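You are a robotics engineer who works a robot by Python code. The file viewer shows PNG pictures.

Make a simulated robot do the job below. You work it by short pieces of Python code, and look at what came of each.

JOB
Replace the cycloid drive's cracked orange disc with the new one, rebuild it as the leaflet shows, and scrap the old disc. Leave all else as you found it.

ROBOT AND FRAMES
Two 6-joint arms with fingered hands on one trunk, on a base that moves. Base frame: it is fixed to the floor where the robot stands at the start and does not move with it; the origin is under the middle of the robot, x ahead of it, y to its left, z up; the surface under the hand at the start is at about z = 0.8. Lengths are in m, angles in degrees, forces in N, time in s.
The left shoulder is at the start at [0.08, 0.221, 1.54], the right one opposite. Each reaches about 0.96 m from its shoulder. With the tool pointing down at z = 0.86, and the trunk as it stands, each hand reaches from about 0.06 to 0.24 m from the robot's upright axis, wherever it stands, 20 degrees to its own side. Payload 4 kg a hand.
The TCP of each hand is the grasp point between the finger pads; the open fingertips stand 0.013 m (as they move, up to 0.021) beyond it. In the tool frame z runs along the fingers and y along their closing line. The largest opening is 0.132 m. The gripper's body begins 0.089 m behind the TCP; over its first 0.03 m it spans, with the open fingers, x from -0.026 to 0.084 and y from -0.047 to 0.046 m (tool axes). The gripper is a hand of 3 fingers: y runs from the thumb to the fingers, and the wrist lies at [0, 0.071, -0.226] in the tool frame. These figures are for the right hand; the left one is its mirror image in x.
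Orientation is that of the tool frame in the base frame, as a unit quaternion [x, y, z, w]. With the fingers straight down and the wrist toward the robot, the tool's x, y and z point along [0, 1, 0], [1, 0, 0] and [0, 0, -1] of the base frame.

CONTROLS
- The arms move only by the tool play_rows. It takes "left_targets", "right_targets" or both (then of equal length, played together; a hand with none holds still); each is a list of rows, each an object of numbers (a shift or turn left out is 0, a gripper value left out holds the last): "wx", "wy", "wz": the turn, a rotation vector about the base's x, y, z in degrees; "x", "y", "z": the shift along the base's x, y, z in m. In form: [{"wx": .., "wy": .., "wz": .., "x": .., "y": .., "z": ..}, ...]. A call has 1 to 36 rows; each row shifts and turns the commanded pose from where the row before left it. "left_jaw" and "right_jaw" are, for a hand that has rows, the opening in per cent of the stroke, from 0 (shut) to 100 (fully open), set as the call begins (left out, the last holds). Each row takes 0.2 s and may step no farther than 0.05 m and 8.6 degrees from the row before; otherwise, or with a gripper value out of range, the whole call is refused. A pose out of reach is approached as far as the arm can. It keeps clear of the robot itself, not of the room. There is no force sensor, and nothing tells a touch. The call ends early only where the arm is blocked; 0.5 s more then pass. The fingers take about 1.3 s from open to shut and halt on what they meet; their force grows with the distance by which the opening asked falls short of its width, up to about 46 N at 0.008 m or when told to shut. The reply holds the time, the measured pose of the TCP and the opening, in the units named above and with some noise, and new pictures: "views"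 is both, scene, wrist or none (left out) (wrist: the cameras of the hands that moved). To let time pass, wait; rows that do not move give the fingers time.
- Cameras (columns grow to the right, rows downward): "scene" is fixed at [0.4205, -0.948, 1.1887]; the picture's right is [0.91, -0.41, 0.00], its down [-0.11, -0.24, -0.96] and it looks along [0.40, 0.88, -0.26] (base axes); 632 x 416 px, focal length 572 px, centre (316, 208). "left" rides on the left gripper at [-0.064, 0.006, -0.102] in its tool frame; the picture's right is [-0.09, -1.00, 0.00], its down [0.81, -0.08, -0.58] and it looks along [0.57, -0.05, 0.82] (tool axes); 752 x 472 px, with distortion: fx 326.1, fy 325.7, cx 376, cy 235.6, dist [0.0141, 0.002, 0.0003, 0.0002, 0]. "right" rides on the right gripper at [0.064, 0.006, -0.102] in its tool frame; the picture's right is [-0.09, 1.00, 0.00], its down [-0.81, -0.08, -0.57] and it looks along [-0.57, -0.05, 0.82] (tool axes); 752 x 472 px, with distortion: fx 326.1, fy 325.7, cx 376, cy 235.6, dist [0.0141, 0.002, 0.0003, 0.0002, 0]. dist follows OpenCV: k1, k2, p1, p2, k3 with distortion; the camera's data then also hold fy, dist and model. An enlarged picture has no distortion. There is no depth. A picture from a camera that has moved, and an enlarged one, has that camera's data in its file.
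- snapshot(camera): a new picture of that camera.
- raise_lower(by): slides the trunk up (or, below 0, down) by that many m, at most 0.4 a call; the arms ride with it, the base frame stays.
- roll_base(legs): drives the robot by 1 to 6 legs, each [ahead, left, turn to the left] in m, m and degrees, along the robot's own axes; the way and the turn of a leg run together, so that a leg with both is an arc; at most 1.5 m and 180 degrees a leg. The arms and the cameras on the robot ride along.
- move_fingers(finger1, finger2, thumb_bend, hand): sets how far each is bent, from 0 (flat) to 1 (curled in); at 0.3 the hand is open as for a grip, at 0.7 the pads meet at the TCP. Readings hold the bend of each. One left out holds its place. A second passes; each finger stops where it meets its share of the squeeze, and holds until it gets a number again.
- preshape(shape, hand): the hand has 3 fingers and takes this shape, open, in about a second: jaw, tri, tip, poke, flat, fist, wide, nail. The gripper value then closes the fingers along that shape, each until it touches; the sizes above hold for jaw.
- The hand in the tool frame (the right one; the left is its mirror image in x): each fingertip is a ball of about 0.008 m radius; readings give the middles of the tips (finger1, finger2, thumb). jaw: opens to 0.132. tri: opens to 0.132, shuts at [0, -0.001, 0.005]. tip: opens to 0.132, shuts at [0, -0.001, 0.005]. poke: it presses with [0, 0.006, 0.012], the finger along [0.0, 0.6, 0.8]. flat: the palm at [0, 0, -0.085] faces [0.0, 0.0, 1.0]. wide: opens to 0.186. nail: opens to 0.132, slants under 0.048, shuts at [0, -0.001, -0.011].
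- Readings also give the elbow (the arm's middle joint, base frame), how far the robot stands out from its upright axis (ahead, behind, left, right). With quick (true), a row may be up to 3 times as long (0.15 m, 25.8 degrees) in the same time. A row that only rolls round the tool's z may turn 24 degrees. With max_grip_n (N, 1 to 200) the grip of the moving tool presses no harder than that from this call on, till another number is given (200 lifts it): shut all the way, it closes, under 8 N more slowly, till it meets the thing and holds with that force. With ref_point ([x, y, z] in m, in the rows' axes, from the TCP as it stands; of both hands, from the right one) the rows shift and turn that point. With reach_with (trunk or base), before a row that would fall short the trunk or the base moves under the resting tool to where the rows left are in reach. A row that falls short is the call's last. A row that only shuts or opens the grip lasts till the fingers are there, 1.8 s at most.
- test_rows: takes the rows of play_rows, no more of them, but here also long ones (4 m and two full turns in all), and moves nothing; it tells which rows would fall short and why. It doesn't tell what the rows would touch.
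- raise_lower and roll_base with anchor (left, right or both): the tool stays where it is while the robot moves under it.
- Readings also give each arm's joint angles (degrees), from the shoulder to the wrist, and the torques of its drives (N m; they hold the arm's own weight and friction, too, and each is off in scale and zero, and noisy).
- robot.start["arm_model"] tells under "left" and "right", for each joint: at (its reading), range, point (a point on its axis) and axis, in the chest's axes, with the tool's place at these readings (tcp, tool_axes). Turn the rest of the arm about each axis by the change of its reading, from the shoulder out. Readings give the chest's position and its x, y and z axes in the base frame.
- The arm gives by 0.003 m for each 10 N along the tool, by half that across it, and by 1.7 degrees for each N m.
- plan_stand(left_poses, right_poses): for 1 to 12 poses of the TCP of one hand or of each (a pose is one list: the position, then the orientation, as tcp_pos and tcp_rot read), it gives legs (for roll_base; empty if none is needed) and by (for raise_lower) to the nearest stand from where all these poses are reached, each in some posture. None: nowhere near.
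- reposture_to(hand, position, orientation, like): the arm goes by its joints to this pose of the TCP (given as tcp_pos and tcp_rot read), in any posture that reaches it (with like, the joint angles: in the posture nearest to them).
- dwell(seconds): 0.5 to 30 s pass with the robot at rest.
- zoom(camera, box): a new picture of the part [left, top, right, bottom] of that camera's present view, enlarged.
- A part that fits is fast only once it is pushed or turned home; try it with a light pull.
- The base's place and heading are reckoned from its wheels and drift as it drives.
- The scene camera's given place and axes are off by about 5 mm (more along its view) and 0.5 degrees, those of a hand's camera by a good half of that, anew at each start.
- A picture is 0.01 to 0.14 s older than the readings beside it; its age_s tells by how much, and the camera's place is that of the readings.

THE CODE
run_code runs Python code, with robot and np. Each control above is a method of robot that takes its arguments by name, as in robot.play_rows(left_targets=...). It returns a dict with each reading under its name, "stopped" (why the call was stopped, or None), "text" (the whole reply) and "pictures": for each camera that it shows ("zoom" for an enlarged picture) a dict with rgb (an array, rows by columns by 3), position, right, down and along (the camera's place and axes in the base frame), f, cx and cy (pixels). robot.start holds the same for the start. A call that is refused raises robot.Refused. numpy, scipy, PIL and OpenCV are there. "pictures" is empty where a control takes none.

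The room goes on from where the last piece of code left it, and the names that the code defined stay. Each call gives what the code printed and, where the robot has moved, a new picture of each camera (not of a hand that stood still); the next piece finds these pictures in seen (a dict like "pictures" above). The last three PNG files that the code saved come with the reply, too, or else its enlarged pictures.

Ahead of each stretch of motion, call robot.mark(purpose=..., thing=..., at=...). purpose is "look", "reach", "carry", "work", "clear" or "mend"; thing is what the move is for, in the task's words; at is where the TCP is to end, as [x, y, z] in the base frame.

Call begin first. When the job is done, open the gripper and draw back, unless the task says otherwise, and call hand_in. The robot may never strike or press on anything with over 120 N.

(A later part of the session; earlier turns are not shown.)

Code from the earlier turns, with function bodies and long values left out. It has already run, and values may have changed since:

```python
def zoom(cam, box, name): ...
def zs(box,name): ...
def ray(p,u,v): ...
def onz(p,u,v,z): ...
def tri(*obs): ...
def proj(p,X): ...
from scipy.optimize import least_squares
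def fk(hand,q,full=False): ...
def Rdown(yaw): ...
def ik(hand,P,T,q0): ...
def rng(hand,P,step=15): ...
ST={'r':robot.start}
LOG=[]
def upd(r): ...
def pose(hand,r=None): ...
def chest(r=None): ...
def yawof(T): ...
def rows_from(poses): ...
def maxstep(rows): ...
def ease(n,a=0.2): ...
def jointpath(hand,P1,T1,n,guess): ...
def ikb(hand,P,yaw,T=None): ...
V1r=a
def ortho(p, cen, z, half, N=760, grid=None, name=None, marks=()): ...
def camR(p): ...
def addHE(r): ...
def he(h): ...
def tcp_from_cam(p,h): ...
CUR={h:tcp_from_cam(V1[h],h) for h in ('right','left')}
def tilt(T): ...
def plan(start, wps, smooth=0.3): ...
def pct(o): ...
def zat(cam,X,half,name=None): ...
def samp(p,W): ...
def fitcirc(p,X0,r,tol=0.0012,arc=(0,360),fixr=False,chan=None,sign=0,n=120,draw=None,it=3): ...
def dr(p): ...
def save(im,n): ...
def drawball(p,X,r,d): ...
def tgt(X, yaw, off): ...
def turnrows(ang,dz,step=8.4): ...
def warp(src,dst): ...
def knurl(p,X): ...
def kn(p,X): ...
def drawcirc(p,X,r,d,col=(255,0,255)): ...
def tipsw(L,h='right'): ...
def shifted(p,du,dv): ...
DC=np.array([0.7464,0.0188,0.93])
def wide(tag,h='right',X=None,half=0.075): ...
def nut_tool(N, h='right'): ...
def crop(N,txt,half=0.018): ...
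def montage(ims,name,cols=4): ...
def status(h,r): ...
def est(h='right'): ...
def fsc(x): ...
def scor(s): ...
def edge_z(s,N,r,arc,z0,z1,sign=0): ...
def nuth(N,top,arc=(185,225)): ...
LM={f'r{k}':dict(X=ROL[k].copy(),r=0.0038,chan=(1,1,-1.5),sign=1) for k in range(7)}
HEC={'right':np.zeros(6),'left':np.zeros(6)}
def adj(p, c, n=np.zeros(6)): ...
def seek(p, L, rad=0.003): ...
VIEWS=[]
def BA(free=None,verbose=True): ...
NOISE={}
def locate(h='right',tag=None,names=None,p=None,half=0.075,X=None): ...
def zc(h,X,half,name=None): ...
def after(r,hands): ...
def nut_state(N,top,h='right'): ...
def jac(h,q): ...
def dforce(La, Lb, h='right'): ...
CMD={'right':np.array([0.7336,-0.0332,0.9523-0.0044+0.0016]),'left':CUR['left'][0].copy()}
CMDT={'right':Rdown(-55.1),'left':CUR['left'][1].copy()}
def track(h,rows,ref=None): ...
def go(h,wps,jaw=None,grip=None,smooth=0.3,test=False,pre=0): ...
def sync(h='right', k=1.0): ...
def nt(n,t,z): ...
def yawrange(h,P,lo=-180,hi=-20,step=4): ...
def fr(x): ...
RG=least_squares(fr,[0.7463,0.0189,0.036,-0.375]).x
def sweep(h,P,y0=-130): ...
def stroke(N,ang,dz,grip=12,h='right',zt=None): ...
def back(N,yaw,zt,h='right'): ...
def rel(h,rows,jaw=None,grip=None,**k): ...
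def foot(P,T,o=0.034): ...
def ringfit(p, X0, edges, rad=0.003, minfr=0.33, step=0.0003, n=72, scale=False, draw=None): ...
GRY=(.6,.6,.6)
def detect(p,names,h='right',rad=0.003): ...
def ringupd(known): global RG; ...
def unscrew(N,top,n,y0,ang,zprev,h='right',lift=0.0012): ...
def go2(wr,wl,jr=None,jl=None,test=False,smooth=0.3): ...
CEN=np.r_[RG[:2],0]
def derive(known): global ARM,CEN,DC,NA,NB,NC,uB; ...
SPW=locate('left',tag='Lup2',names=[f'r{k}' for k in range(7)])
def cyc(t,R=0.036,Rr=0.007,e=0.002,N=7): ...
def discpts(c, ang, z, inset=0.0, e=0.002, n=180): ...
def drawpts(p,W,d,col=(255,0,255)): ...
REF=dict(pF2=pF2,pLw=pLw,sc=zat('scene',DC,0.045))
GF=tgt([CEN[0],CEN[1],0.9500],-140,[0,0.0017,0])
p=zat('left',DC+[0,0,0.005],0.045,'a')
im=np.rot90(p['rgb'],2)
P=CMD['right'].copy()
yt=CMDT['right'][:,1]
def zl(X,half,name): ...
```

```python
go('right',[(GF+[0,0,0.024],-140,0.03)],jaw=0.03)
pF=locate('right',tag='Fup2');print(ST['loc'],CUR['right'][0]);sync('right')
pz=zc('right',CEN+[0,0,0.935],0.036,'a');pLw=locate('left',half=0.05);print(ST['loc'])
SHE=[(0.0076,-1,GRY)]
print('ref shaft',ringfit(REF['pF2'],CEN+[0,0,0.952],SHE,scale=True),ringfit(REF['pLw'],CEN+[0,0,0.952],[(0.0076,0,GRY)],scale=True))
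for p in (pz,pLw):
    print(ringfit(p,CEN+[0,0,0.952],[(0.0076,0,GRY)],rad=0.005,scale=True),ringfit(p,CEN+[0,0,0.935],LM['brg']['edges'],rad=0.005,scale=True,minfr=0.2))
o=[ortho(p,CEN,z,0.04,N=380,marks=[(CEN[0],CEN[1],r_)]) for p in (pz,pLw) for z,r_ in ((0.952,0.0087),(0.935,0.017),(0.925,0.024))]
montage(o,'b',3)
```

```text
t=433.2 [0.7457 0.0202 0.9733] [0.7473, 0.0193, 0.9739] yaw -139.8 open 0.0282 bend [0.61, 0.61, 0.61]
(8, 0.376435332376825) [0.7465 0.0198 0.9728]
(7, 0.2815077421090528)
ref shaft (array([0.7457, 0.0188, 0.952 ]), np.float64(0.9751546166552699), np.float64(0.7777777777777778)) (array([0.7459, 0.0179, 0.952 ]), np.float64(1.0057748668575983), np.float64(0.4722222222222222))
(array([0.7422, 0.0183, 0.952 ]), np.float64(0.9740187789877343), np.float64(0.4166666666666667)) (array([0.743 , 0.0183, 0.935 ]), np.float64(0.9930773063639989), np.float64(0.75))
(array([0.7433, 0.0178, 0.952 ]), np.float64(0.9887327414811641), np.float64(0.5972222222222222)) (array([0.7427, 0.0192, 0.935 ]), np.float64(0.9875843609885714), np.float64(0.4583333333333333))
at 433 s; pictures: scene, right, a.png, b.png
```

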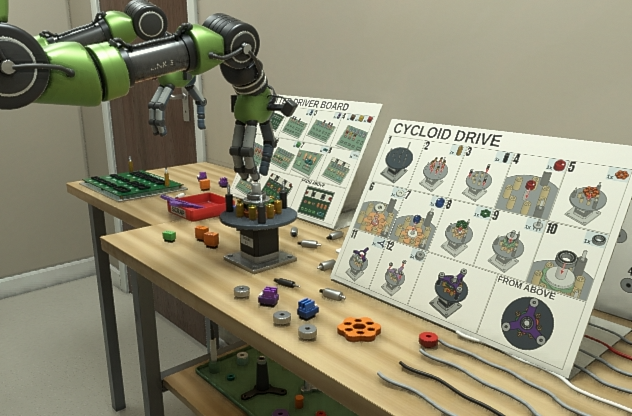

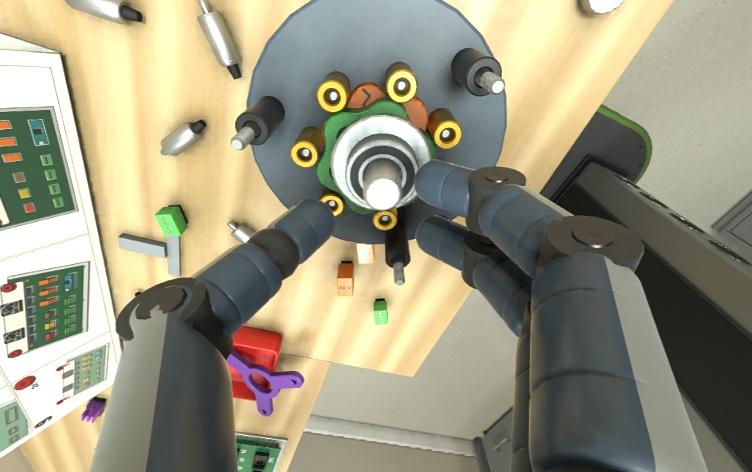

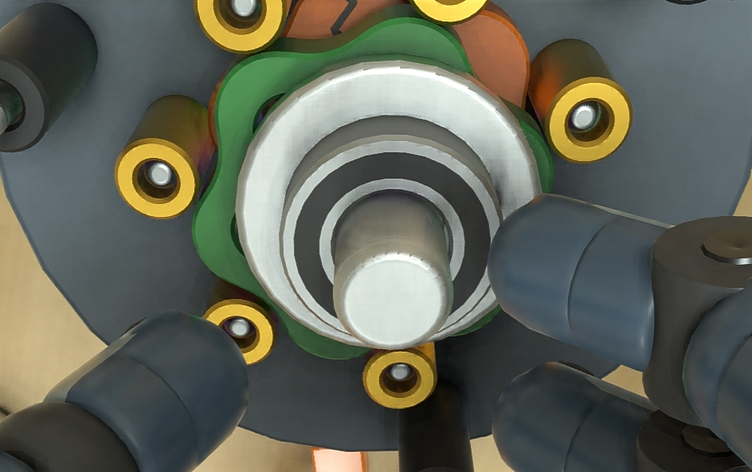

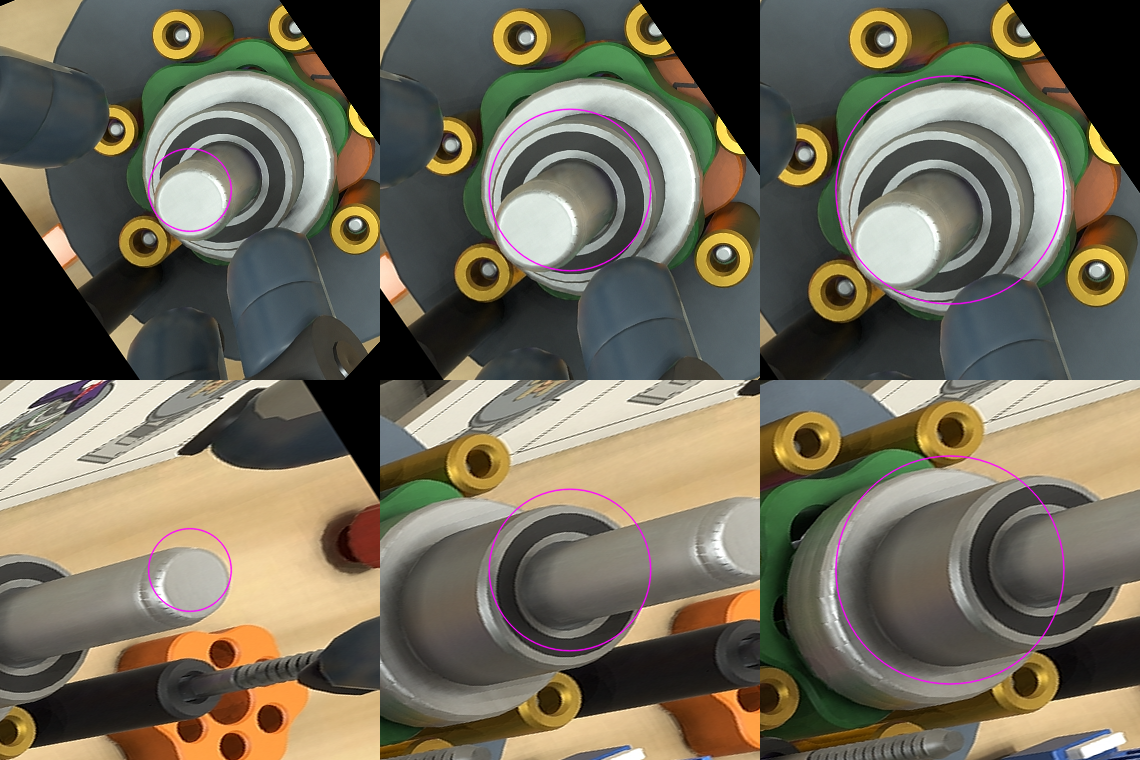

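```python
for k in range(7):
    X=np.r_[RG[:2]+RG[2]*np.array([np.cos(RG[3]+k*2*np.pi/7),np.sin(RG[3]+k*2*np.pi/7)]),0.9155]
    LM[f'p{k}']=dict(X=X,edges=[(0.0016,-1,(0,0.3,1.2))],minfr=0.55,sig=0.0001)
    LM[f'r{k}']['sig']=0.0003
for k in (0,4,5,6):
    ob=[]
    for p in (REF['pF2'],pz,adj(V1r,HEC['right'],np.array([-0.1,0.1,-0.1,-0.6,-0.5,-1.])*1e-3),SPW):
        s=ringfit(p,LM[f'p{k}']['X'],LM[f'p{k}']['edges'],rad=0.0015,scale=True)
        if s: ob.append((p,*proj(p,s[0])[0]));print('  ',k,s)
    if len(ob)>1: print(k,tri(*ob))
FX=np.array([0.7427,0.0183,0])
GF=tgt([FX[0],FX[1],0.9487],-140,[0,0.0018,0])
robot.mark(purpose='reach',thing='output flange with bearing',at=list(GF))
go('right',[(GF+[0,0,0.012],-140,0.04),(GF,-140,0.025)],jaw=0.024)
locate('right');print(ST['loc'],CUR['right'][0],GF);sync('right');zat('scene',DC+[0,0,0.01],0.03,'b');zc('right',CEN+[0,0,0.94],0.03,'a');
```

```text
0 (array([0.7791, 0.0052, 0.9155]), np.float64(1.038295559940693), np.float64(0.6944444444444444))
   0 (array([0.7793, 0.0055, 0.9155]), np.float64(1.1255331630105891), np.float64(0.4861111111111111))
   0 (array([0.7792, 0.0053, 0.9155]), np.float64(1.0205440048195427), np.float64(0.7222222222222222))
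0 (array([0.7792, 0.0051, 0.9166]), [0.0001, 0.0001, 0.0001])
   4 (array([0.7097, 0.0164, 0.9155]), np.float64(1.000010455994678), np.float64(0.6666666666666666))
   5 (array([ 0.7255, -0.0108,  0.9155]), np.float64(1.034111018462289), np.float64(0.5972222222222222))
   5 (array([ 0.7255, -0.0109,  0.9155]), np.float64(1.0363510951265276), np.float64(0.6805555555555556))
   5 (array([ 0.7254, -0.011 ,  0.9155]), np.float64(0.9187631956727519), np.float64(0.8888888888888888))
5 (array([ 0.7255, -0.0109,  0.9156]), [0.0001, 0.0001, 0.0001])
   6 (array([ 0.7562, -0.016 ,  0.9155]), np.float64(0.9095486407576324), np.float64(0.8472222222222222))
   6 (array([ 0.7562, -0.0159,  0.9155]), np.float64(0.9322521886360974), np.float64(0.8888888888888888))
   6 (array([ 0.7563, -0.0159,  0.9155]), np.float64(0.9951441322893164), np.float64(0.9722222222222222))
6 (array([ 0.7562, -0.016 ,  0.9154]), [0.0, 0.0, 0.0001])
  t=434.6 [0.7439 0.0193 0.9487] [0.7444, 0.0186, 0.9513] yaw -139.8 open 0.0234 bend [0.63, 0.63, 0.63]
(7, 0.4267242318353294) [0.7441 0.0193 0.9497] [0.7441 0.0195 0.9487]
at 435 s; pictures: scene, right, b.png, a.png
```

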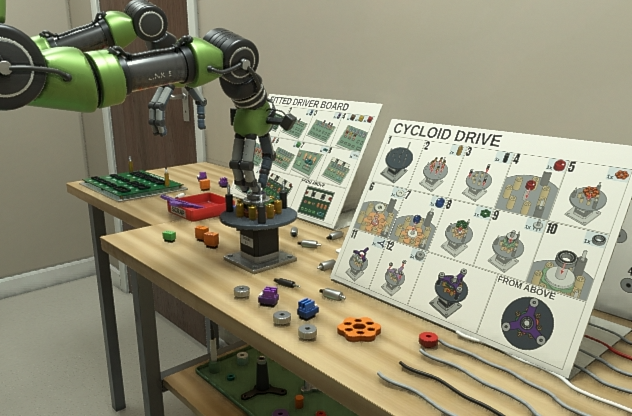

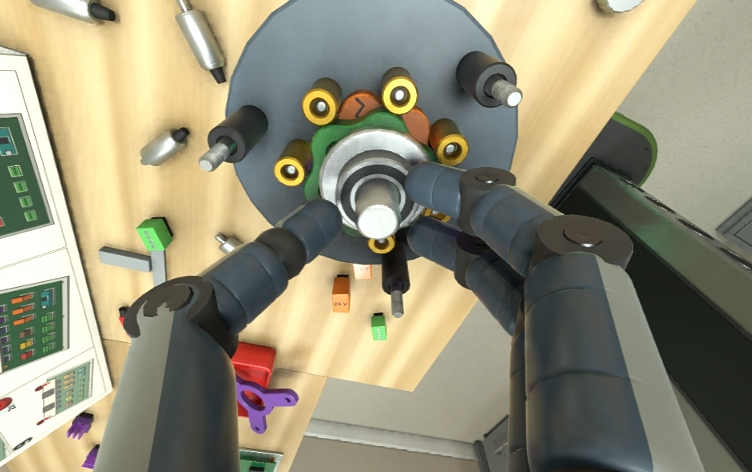

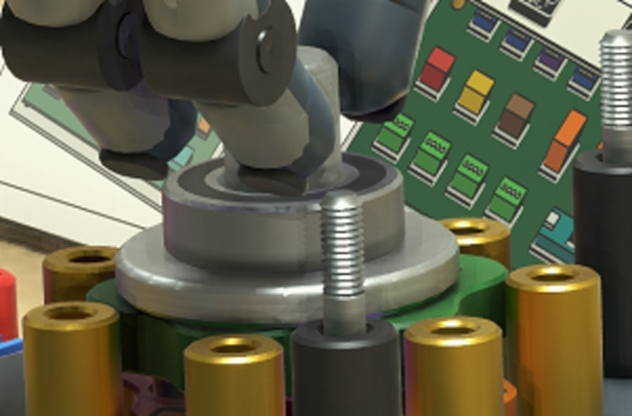

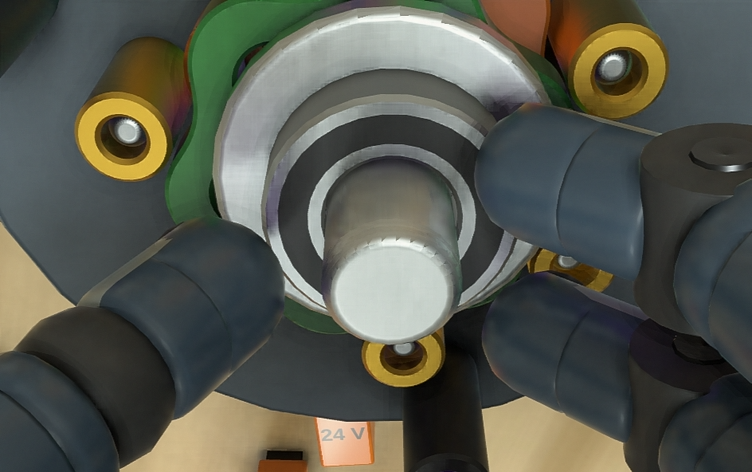

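```python
ACTIVE=[f'r{k}' for k in range(7)]+['sA','sB','sC']+[f'p{k}' for k in range(7)]
def locate(h='right',tag=None,names=None,p=None,half=0.072,X=None):
    if p is None: p=zat(h,DC if X is None else X,half)
    names=names or ACTIVE
    o=detect(p,[k for k in names if k[0] in 'rb'],h)
    def solve(o,n0):
        def f(n):
            q=adj(p,HEC[h],n);res=[n/np.r_[[.0007]*3,[.0013]*3]]
            for k,uv in o.items():
                d=(LM[k]['X']-q['position'])@q['along'];res.append((proj(q,LM[k]['X'])[0]-uv)*d/q['f']/LM[k].get('sig',0.00006))
            return np.concatenate(res)
        return least_squares(f,n0,x_scale=.001,loss='soft_l1',f_scale=1.5)
    n=solve(o,np.zeros(6)).x;q=adj(p,HEC[h],n)
    for k in names:
        if k[0] in 'rb': continue
        X_=LM[k]['X'];v=q['position']-X_
        if k[0]=='p' and np.hypot(*v[:2])/v[2]>0.62: continue
        s=ringfit(q,X_,LM[k]['edges'],0.0012 if o else 0.0025,minfr=LM[k].get('minfr',0.4),step=0.0002)
        if s: o[k]=proj(q,s[0])[0]
    s=solve(o,n);n=s.x
    NOISE[h]=n;CUR[h]=tcp_from_cam(adj(p,np.zeros(6),n),h)
    if tag: VIEWS.append((tag,p,o,h))
    ST['loc']=(' '.join(o),round(float(np.abs(s.fun[6:]).max()),1) if o else 0)
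    return adj(p,HEC[h],n)
fr_=LOG[-1]
rel('right',[dict(z=-0.0007),{},{}],jaw=0.011,grip=6)
locate('right');print(ST['loc'],CUR['right'][0],ST['r']['right_fingertips'],dforce(LOG[-1],fr_))
zat('scene',DC+[0,0,0.01],0.03,'b');zc('right',CEN+[0,0,0.94],0.03,'a');zl(DC+[0,0,0.01],0.03,'c');
```

```text
t=436.2 [0.7461 0.0194 0.9497] [0.7446, 0.0184, 0.9483] yaw -139.8 open 0.0096 bend [0.68, 0.69, 0.67]
('r0 r1 r3 r5 r6 sA sB p0 p5 p6', 1.4) [0.7443 0.02   0.9492] [[0.0115, 0.0115, 0.0051], [-0.0121, 0.011, 0.0037], [0.0004, -0.0122, 0.0024]] [-0.2873 -0.0021  1.1497]
at 436 s; pictures: scene, right, b.png, a.png, c.png
```

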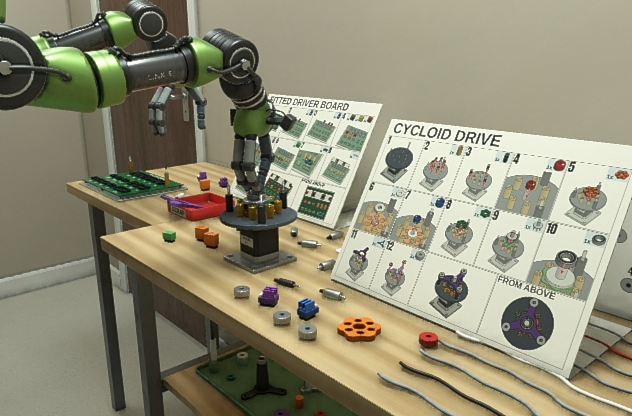

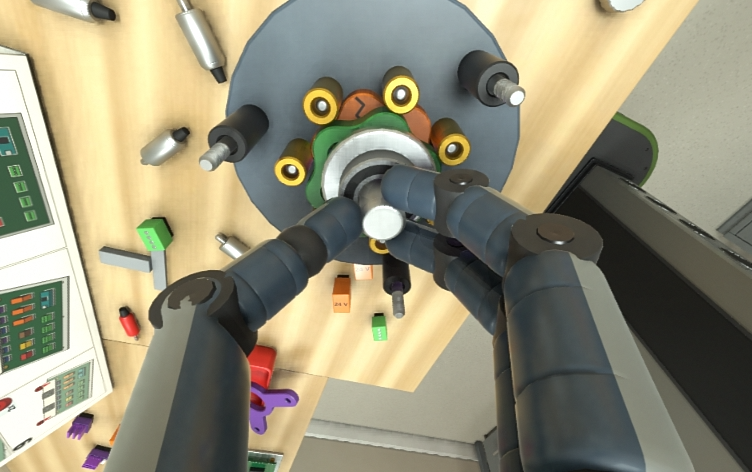

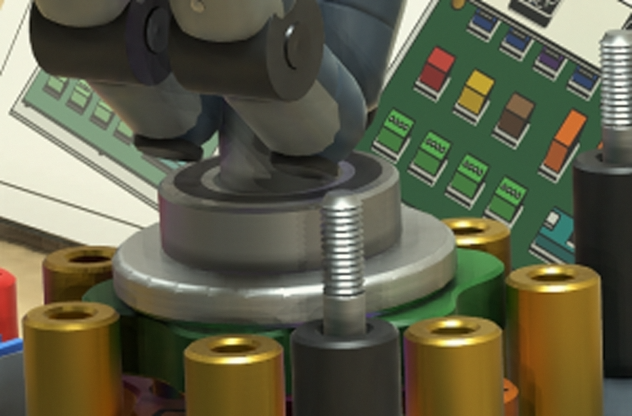

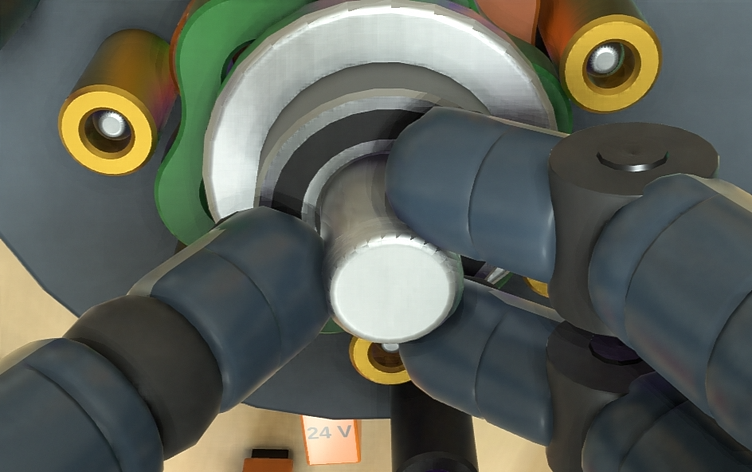

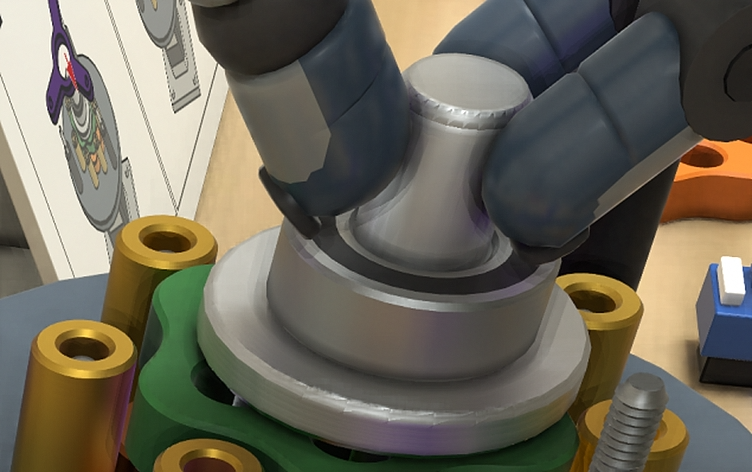

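```python
robot.mark(purpose='carry',thing='output flange with bearing',at=list(nt(0.595,-0.17,0.86)))
P=CMD['right'].copy()
go('right',[(P+[0,0,0.005],None,0.008)])
locate('right');print(ST['loc'],CUR['right'][0],ST['r']['right_fingertips'],dforce(LOG[-1],fr_))
zat('scene',DC+[0,0,0.005],0.036,'b');zc('right',CEN+[0,0,0.94],0.03,'a');zl(DC+[0,0,0.005],0.036,'c');
```

```text
t=437.7 [0.7445 0.0197 0.9534] [0.7445, 0.0195, 0.9535] yaw -139.8 open 0.0096 bend [0.67, 0.67, 0.67]
('r0 r1 r3 r5 r6 sA sB p0 p1 p5 p6', 2.3) [0.7443 0.0202 0.954 ] [[0.0121, 0.013, 0.0047], [-0.0123, 0.0133, 0.0047], [-0.0001, -0.014, 0.0043]] [-0.0462  1.985   0.9333]
at 438 s; pictures: scene, right, b.png, a.png, c.png
```

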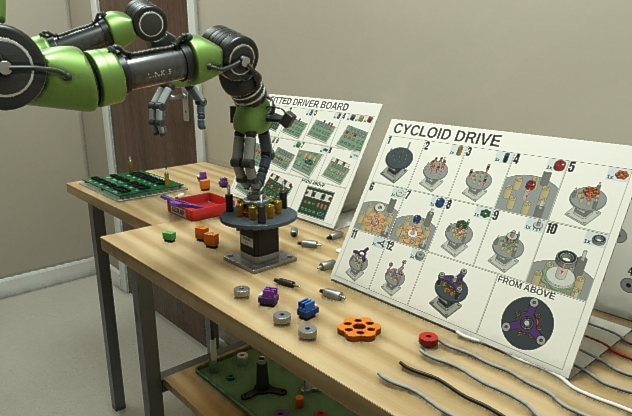

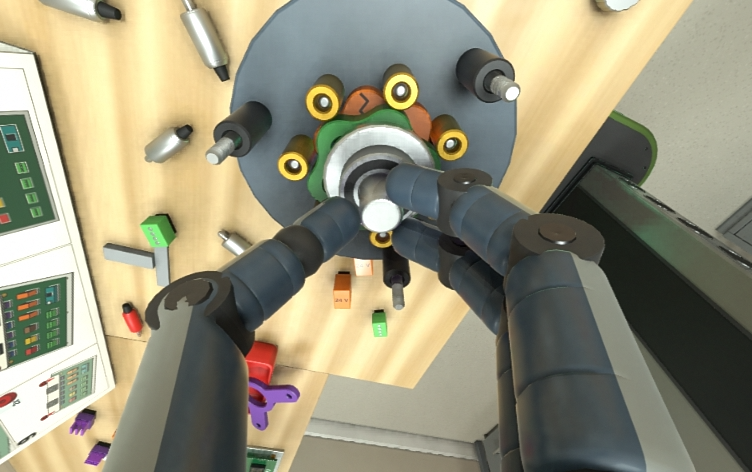

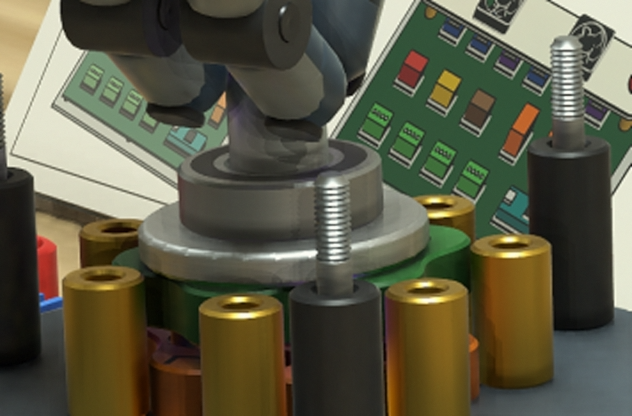

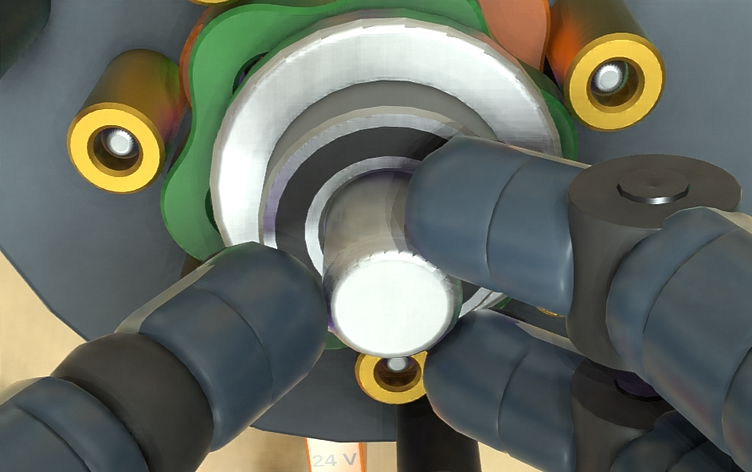

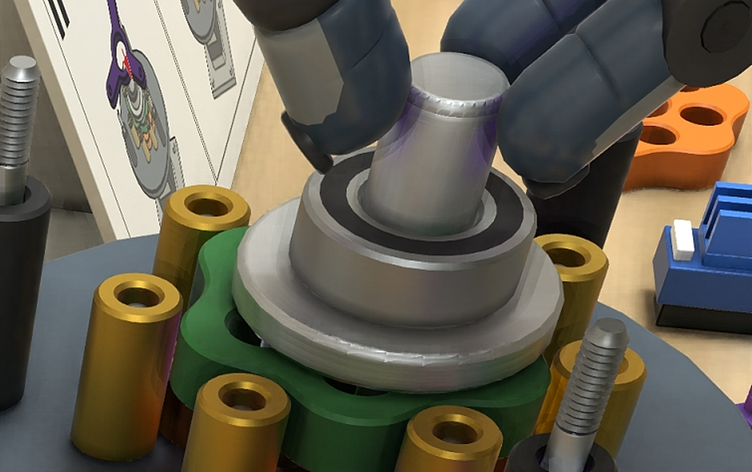

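```python
sync('right',0.8);GF=tgt([0.7423,0.0180,0.9505],-140,[0,0.0018,0])
robot.mark(purpose='reach',thing='output flange with bearing',at=list(GF))
go('right',[(GF,-140,0.012)]);fr_=LOG[-1]
rel('right',[{},{}],jaw=0.006,grip=6)
locate('right');print(ST['loc'],CUR['right'][0],ST['r']['right_fingertips'],dforce(LOG[-1],fr_))
zat('scene',DC+[0,0,0.005],0.036,'b');zc('right',CEN+[0,0,0.94],0.03,'a');zl(DC+[0,0,0.005],0.036,'c');
```

```text
t=439.4 [0.7442 0.0178 0.9509] [0.7446, 0.0175, 0.9512] yaw -139.9 open 0.0109 bend [0.67, 0.67, 0.67]
  t=440.3 [0.7446 0.0189 0.9496] [0.744, 0.0184, 0.9511] yaw -139.8 open 0.0078 bend [0.69, 0.69, 0.68]
('r0 r1 r3 r5 r6 sA sB p0 p5', 1.4) [0.7436 0.019  0.9502] [[0.0114, 0.0099, 0.0052], [-0.0121, 0.0101, 0.0038], [0.0004, -0.0088, 0.0017]] [-0.2399 -0.9875  1.3655]
at 440 s; pictures: scene, right, b.png, a.png, c.png
```

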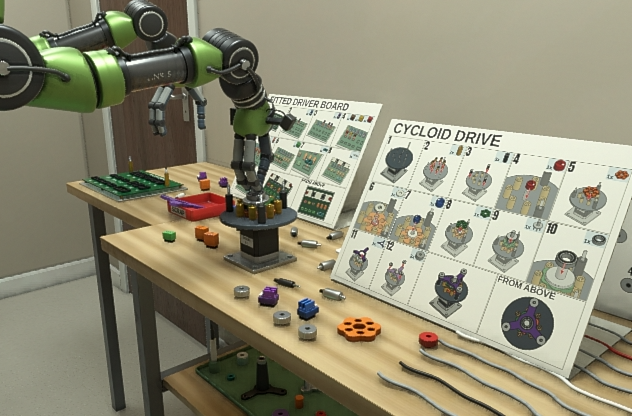

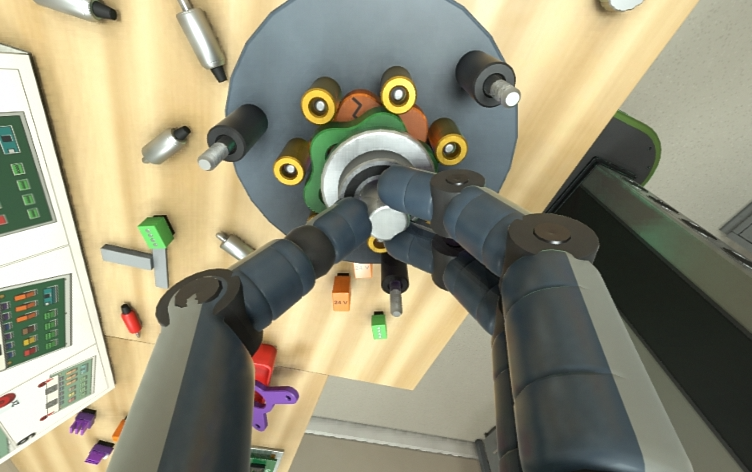

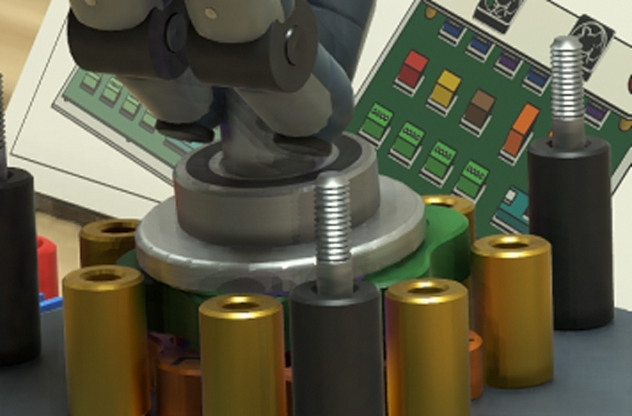

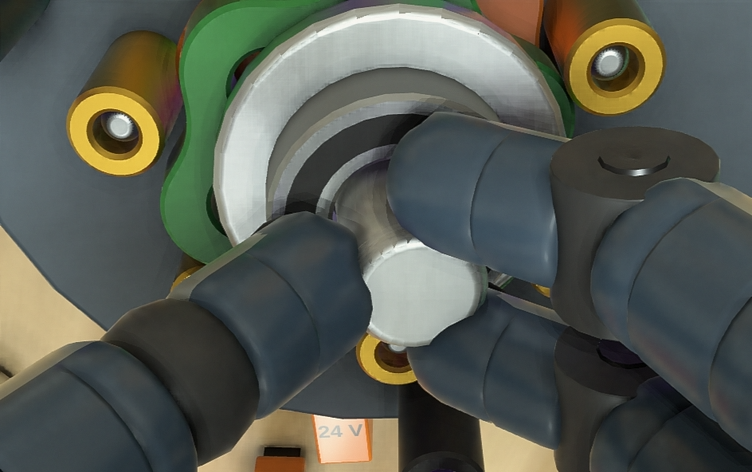

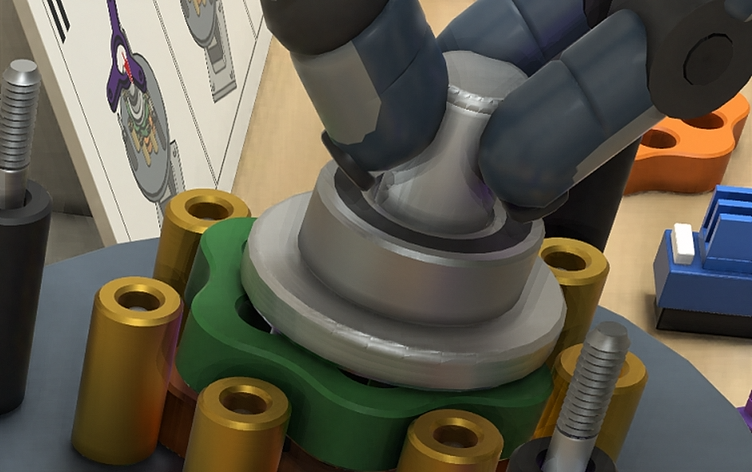

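```python
pz=zc('right',CEN+[0,0,0.945],0.025);pLw=locate('left',half=0.05);pl=zc('left',CEN+[0,0,0.945],0.025)
P,T=CUR['right'];tp=P+np.array(ST['r']['right_fingertips'])@T.T
s=ringfit(pz,[0.740,0.016,0.952],[(0.0074,-1,GRY)],rad=0.005,minfr=0.15);print(s, None if s is None else T.T@(s[0]-P))
s2_=ringfit(pz,[0.7415,0.0175,0.936],[(0.01516,1,GRY)],rad=0.004,minfr=0.1);print(s2_, None if s2_ is None else T.T@(s2_[0]-P))
d=dr(pz);d2=dr(pl)
for t in tp: drawball(pz,t,0.008,d);drawball(pl,t,0.008,d2)
if s: drawcirc(pz,s[0],0.0085,d);drawcirc(pl,s[0],0.0085,d2)
save(d,'a');save(np.ascontiguousarray(np.rot90(d2,2)),'b')
r=robot.dwell(seconds=0.5);print(r['right_fingertips'],r['right_opening'],r['right_bend'])
```

```text
(array([0.7399, 0.017 , 0.952 ]), 1.0, np.float64(0.3333333333333333)) [-0.0008  0.0041 -0.0018]
(array([0.7409, 0.0169, 0.936 ]), 1.0, np.float64(0.2361111111111111)) [-0.0001  0.0034  0.0142]
[[0.0114, 0.0099, 0.0052], [-0.0121, 0.0101, 0.0038], [-0.0005, -0.0086, 0.0029]] 0.0075 [0.69, 0.69, 0.69]
at 441 s; pictures: scene, a.png, b.png
```

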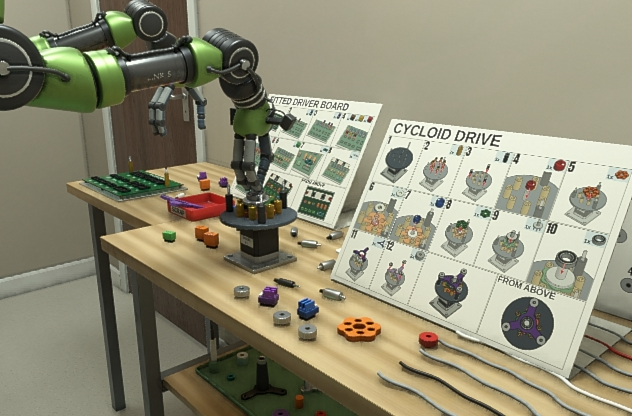

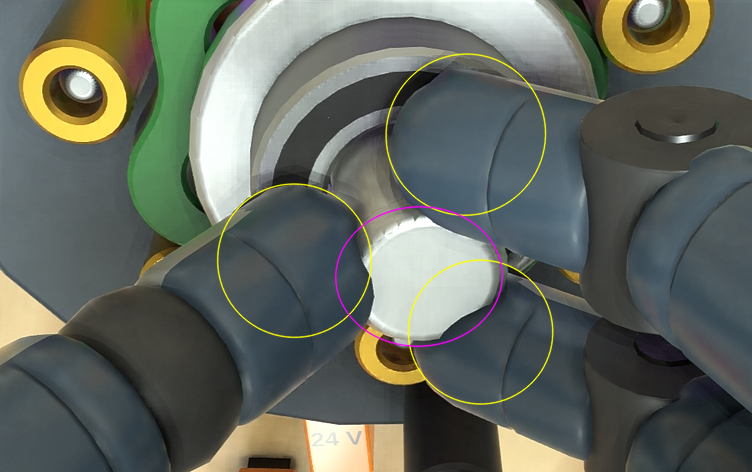

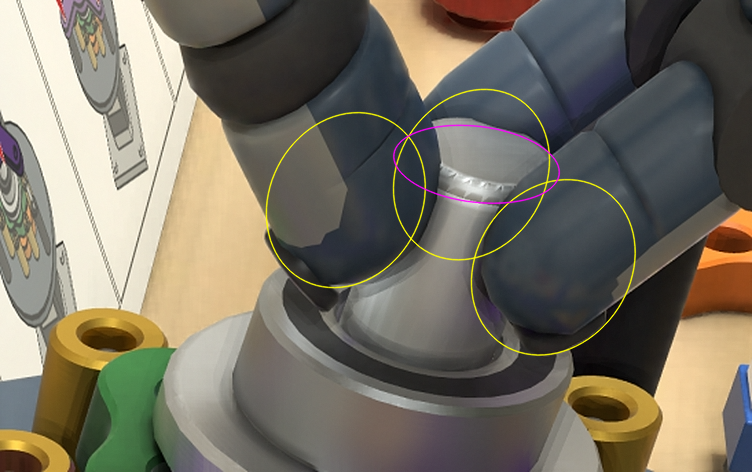

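```python
robot.mark(purpose='carry',thing='output flange with bearing',at=list(nt(0.595,-0.17,0.86)))
P=CMD['right'].copy()
go('right',[(P+[0,0,0.005],None,0.008)])
locate('right');print(ST['loc'],CUR['right'][0],ST['r']['right_fingertips'],dforce(LOG[-1],fr_))
zat('scene',DC+[0,0,0.005],0.036,'b');zc('right',CEN+[0,0,0.945],0.03,'a');zl(DC+[0,0,0.005],0.036,'c');
```

```text
t=442.4 [0.7444 0.02   0.9554] [0.7446, 0.0176, 0.9554] yaw -139.8 open 0.0059 bend [0.7, 0.7, 0.74]
('r0 r1 r5 r6 sA sB p0 p1 p5 p6', 1.4) [0.7441 0.0194 0.9549] [[0.0124, 0.0093, 0.0041], [-0.0123, 0.0087, 0.004], [0.0, -0.0077, 0.0007]] [0.6111 0.7656 0.8345]
at 442 s; pictures: scene, right, b.png, a.png, c.png
```

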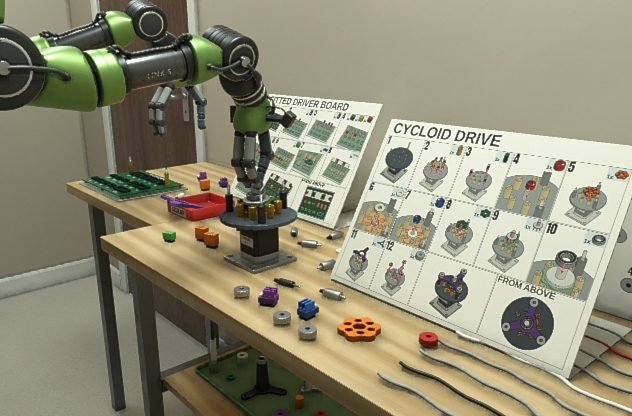

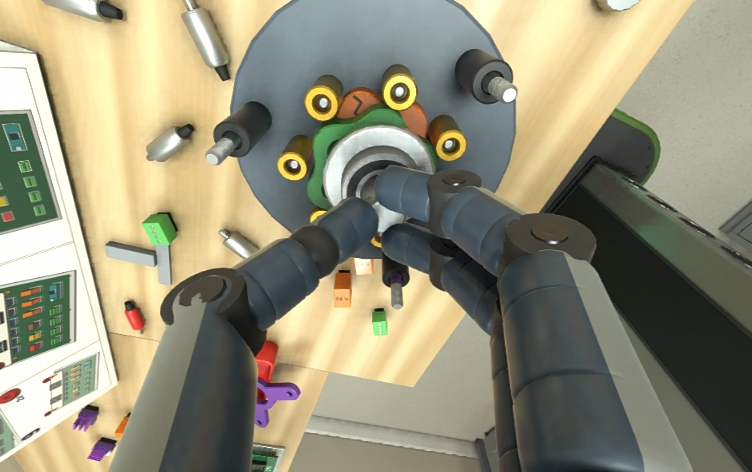

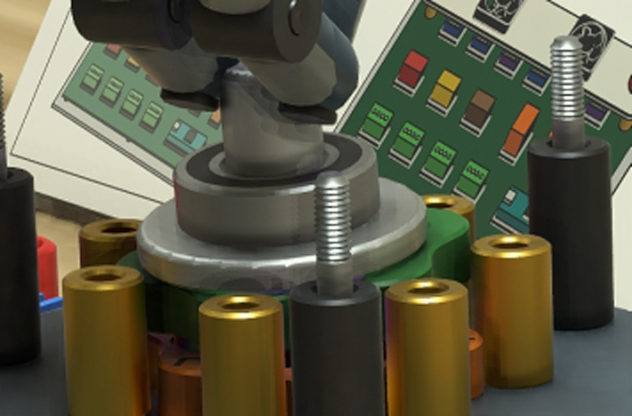

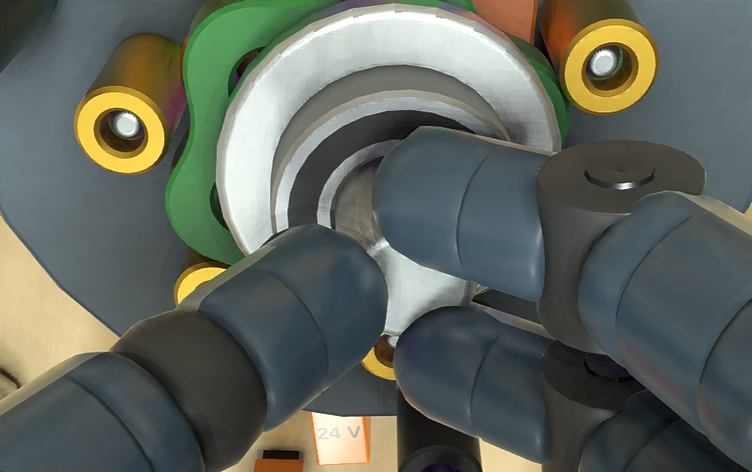

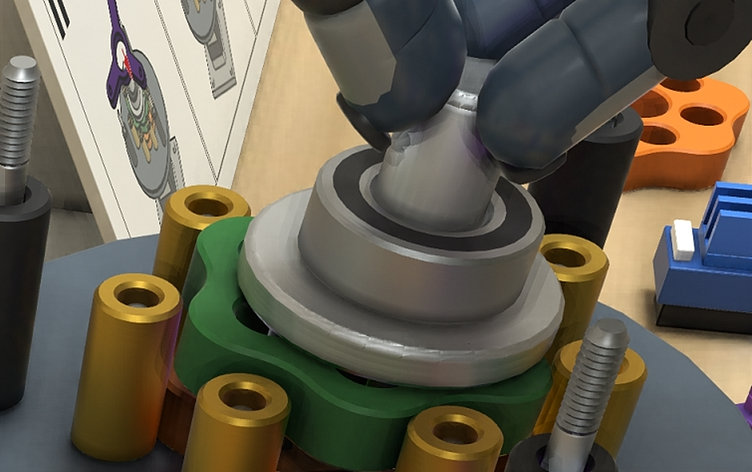

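```python
robot.mark(purpose='mend',thing='bearing (take it off by itself)',at=[0.744,0.019,0.9375])
rel('right',[{},{},{}],jaw=0.044)
locate('right');print(ST['loc'],CUR['right'][0]);sync('right',0.8)
pz=zc('right',CEN+[0,0,0.935],0.036,'a');pLw=locate('left',half=0.05);pl=zc('left',CEN+[0,0,0.935],0.036)
def tri_ring(ps,X0,edges,rad=0.005,minfr=0.2):
    ob=[]
    for p in ps:
        s=ringfit(p,X0,edges,rad=rad,minfr=minfr)
        if s: ob.append((p,*proj(p,s[0])[0]));print('   ',s)
    return tri(*ob) if len(ob)>1 else None
print('bearing',tri_ring((pz,pl),[0.742,0.018,0.935],LM['brg']['edges']))
print('shaft',tri_ring((pz,pl),[0.742,0.018,0.952],[(0.0074,0,GRY)]))
zat('scene',DC+[0,0,0.005],0.036,'b');zl(DC+[0,0,0.005],0.036,'c');
```

```text
t=444.2 [0.7443 0.0198 0.9552] [0.7445, 0.0175, 0.9553] yaw -139.8 open 0.0436 bend [0.57, 0.57, 0.57]
('r0 r1 r2 r3 r4 r5 r6 sA sB p0 p1 p4 p6', 2.4) [0.7439 0.0193 0.9546]
    (array([0.743 , 0.0181, 0.935 ]), 1.0, np.float64(0.6458333333333334))
    (array([0.7427, 0.0188, 0.935 ]), 1.0, np.float64(0.4930555555555556))
bearing (array([0.7429, 0.0183, 0.9347]), [0.0, 0.0])
    (array([0.7427, 0.0184, 0.952 ]), 1.0, np.float64(0.5))
    (array([0.7432, 0.0172, 0.952 ]), 1.0, np.float64(0.6805555555555556))
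shaft (array([0.7429, 0.0181, 0.9524]), [0.0, 0.0])
at 444 s; pictures: scene, right, a.png, b.png, c.png
```

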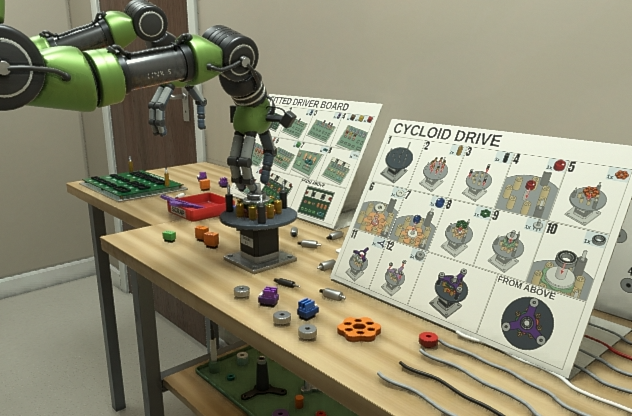

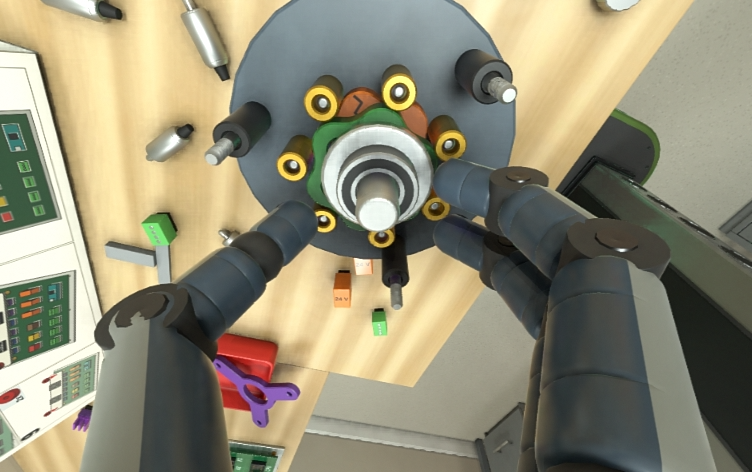

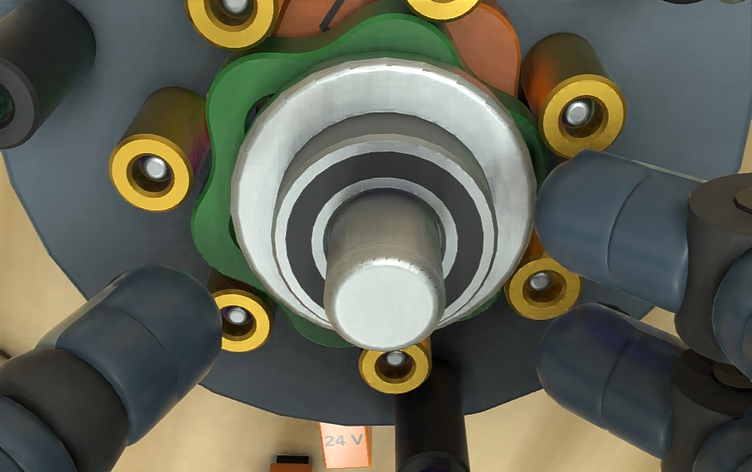

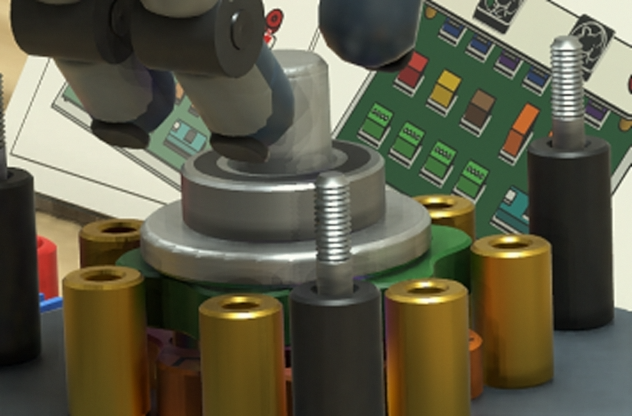

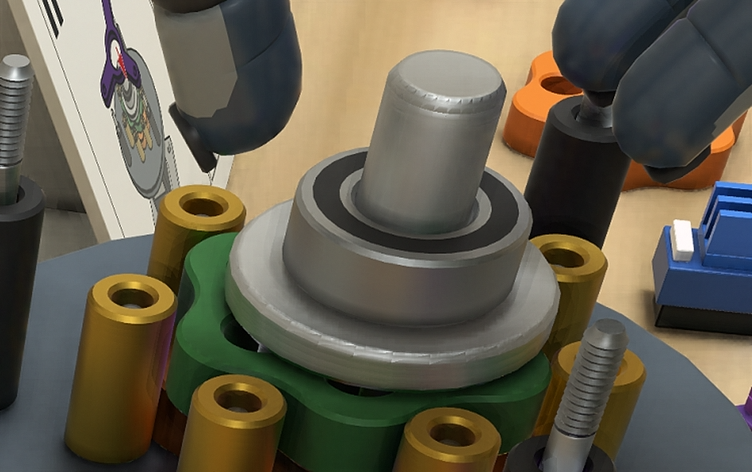

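```python
GB=tgt([0.7429,0.0183,0.9370],-140,[0,0.0005,0])
robot.mark(purpose='reach',thing='bearing',at=list(GB))
go('right',[(GB+[0,0,0.006],-140,0.03),(GB,-140,0.015)],jaw=0.039)
locate('right');print(ST['loc'],CUR['right'][0],GB,ST['r']['right_fingertips']);sync('right',0.8);fr_=LOG[-1]
zl(DC+[0,0,0.005],0.03,'a')
d=GB-CMD['right']
rel('right',[dict(x=d[0],y=d[1],z=d[2]),{},{}],jaw=0.025,grip=7)
locate('right');print(ST['loc'],CUR['right'][0],ST['r']['right_fingertips'],dforce(LOG[-1],fr_))
zc('right',CEN+[0,0,0.935],0.03,'b');zl(DC+[0,0,0.005],0.03,'c');
```

```text
t=445.8 [0.7429 0.0187 0.9366] [0.7426, 0.0168, 0.9373] yaw -140.2 open 0.0372 bend [0.58, 0.58, 0.59]
('r0 r1 r2 r3 r5 r6 sA sB p0 p1 p6', 1.7) [0.7424 0.0184 0.9371] [0.7433 0.0186 0.937 ] [[0.0116, 0.0279, 0.0063], [-0.0121, 0.0276, 0.0063], [0.0003, -0.0292, 0.0051]]
  t=446.7 [0.7439 0.0185 0.9373] [0.7447, 0.0178, 0.9377] yaw -140.2 open 0.0268 bend [0.62, 0.62, 0.62]
('r0 r1 r3 r5 r6 sA sB p0 p1 p5 p6', 1.7) [0.7439 0.0187 0.9375] [[0.0118, 0.0207, 0.0052], [-0.0114, 0.0206, 0.0054], [0.0, -0.0221, 0.0034]] [-1.049   0.3352  0.6333]
at 447 s; pictures: scene, right, a.png, b.png, c.png
```

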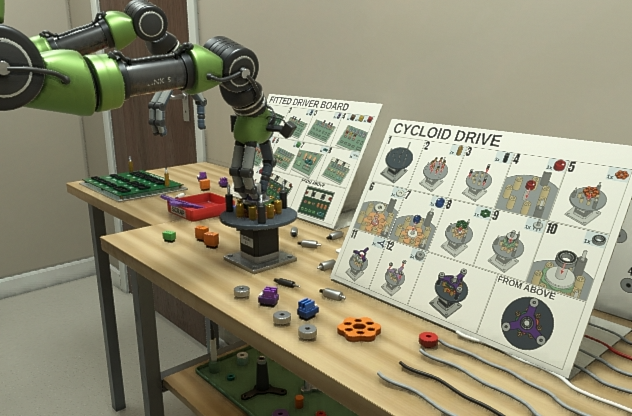

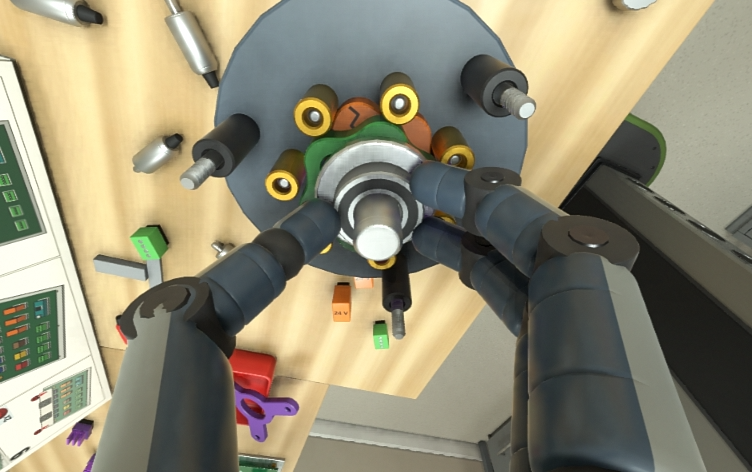

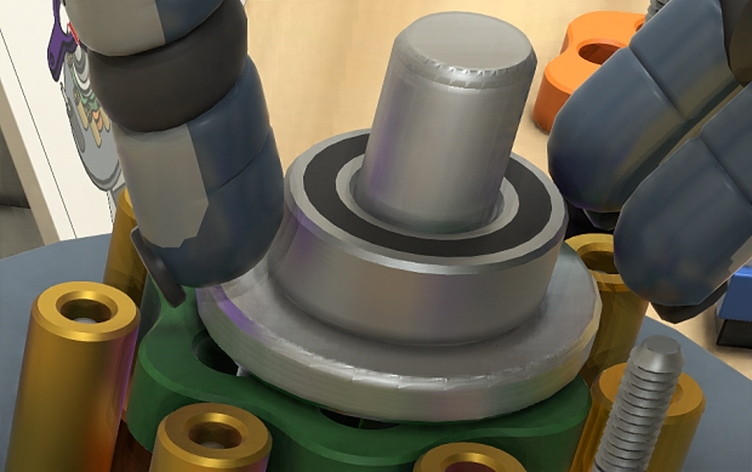

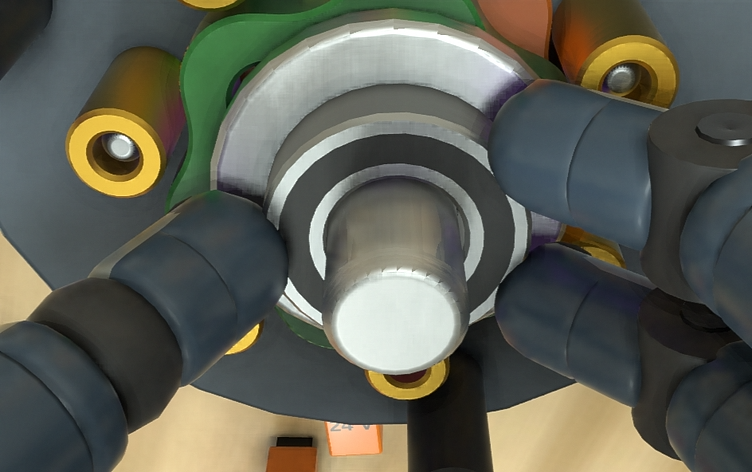

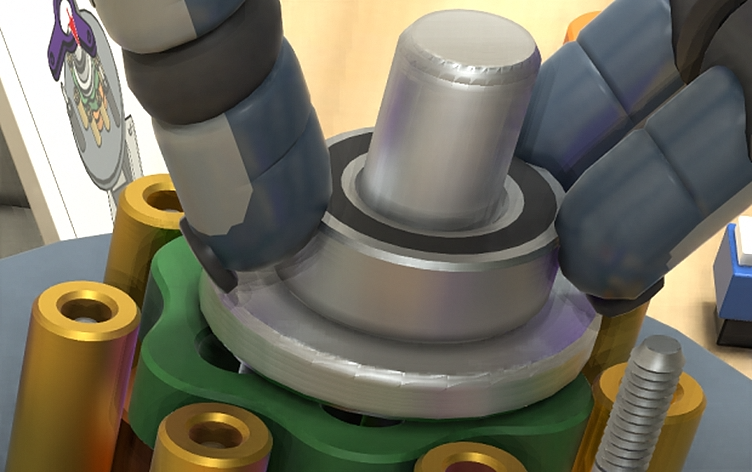

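```python
robot.mark(purpose='carry',thing='bearing',at=list(nt(0.59,-0.25,0.815)))
P=CMD['right'].copy()
go('right',[(P+[0,0,0.005],None,0.008)])
locate('right');print(ST['loc'],CUR['right'][0],ST['r']['right_fingertips'],dforce(LOG[-1],fr_))
zat('scene',DC+[0,0,0.005],0.03,'a');zc('right',CEN+[0,0,0.935],0.03,'b');zl(DC+[0,0,0.005],0.03,'c');
```

```text
t=448.3 [0.7428 0.0189 0.9422] [0.7441, 0.0191, 0.9441] yaw -140.2 open 0.023 bend [0.64, 0.64, 0.63]
('r0 r1 r3 r5 r6 sA sB p0 p1 p5', 1.6) [0.7435 0.0189 0.9427] [[0.0122, 0.0188, 0.005], [-0.0125, 0.0183, 0.0054], [-0.0002, -0.02, 0.0044]] [-2.2709 -0.703   1.2092]
at 448 s; pictures: scene, right, a.png, b.png, c.png
```

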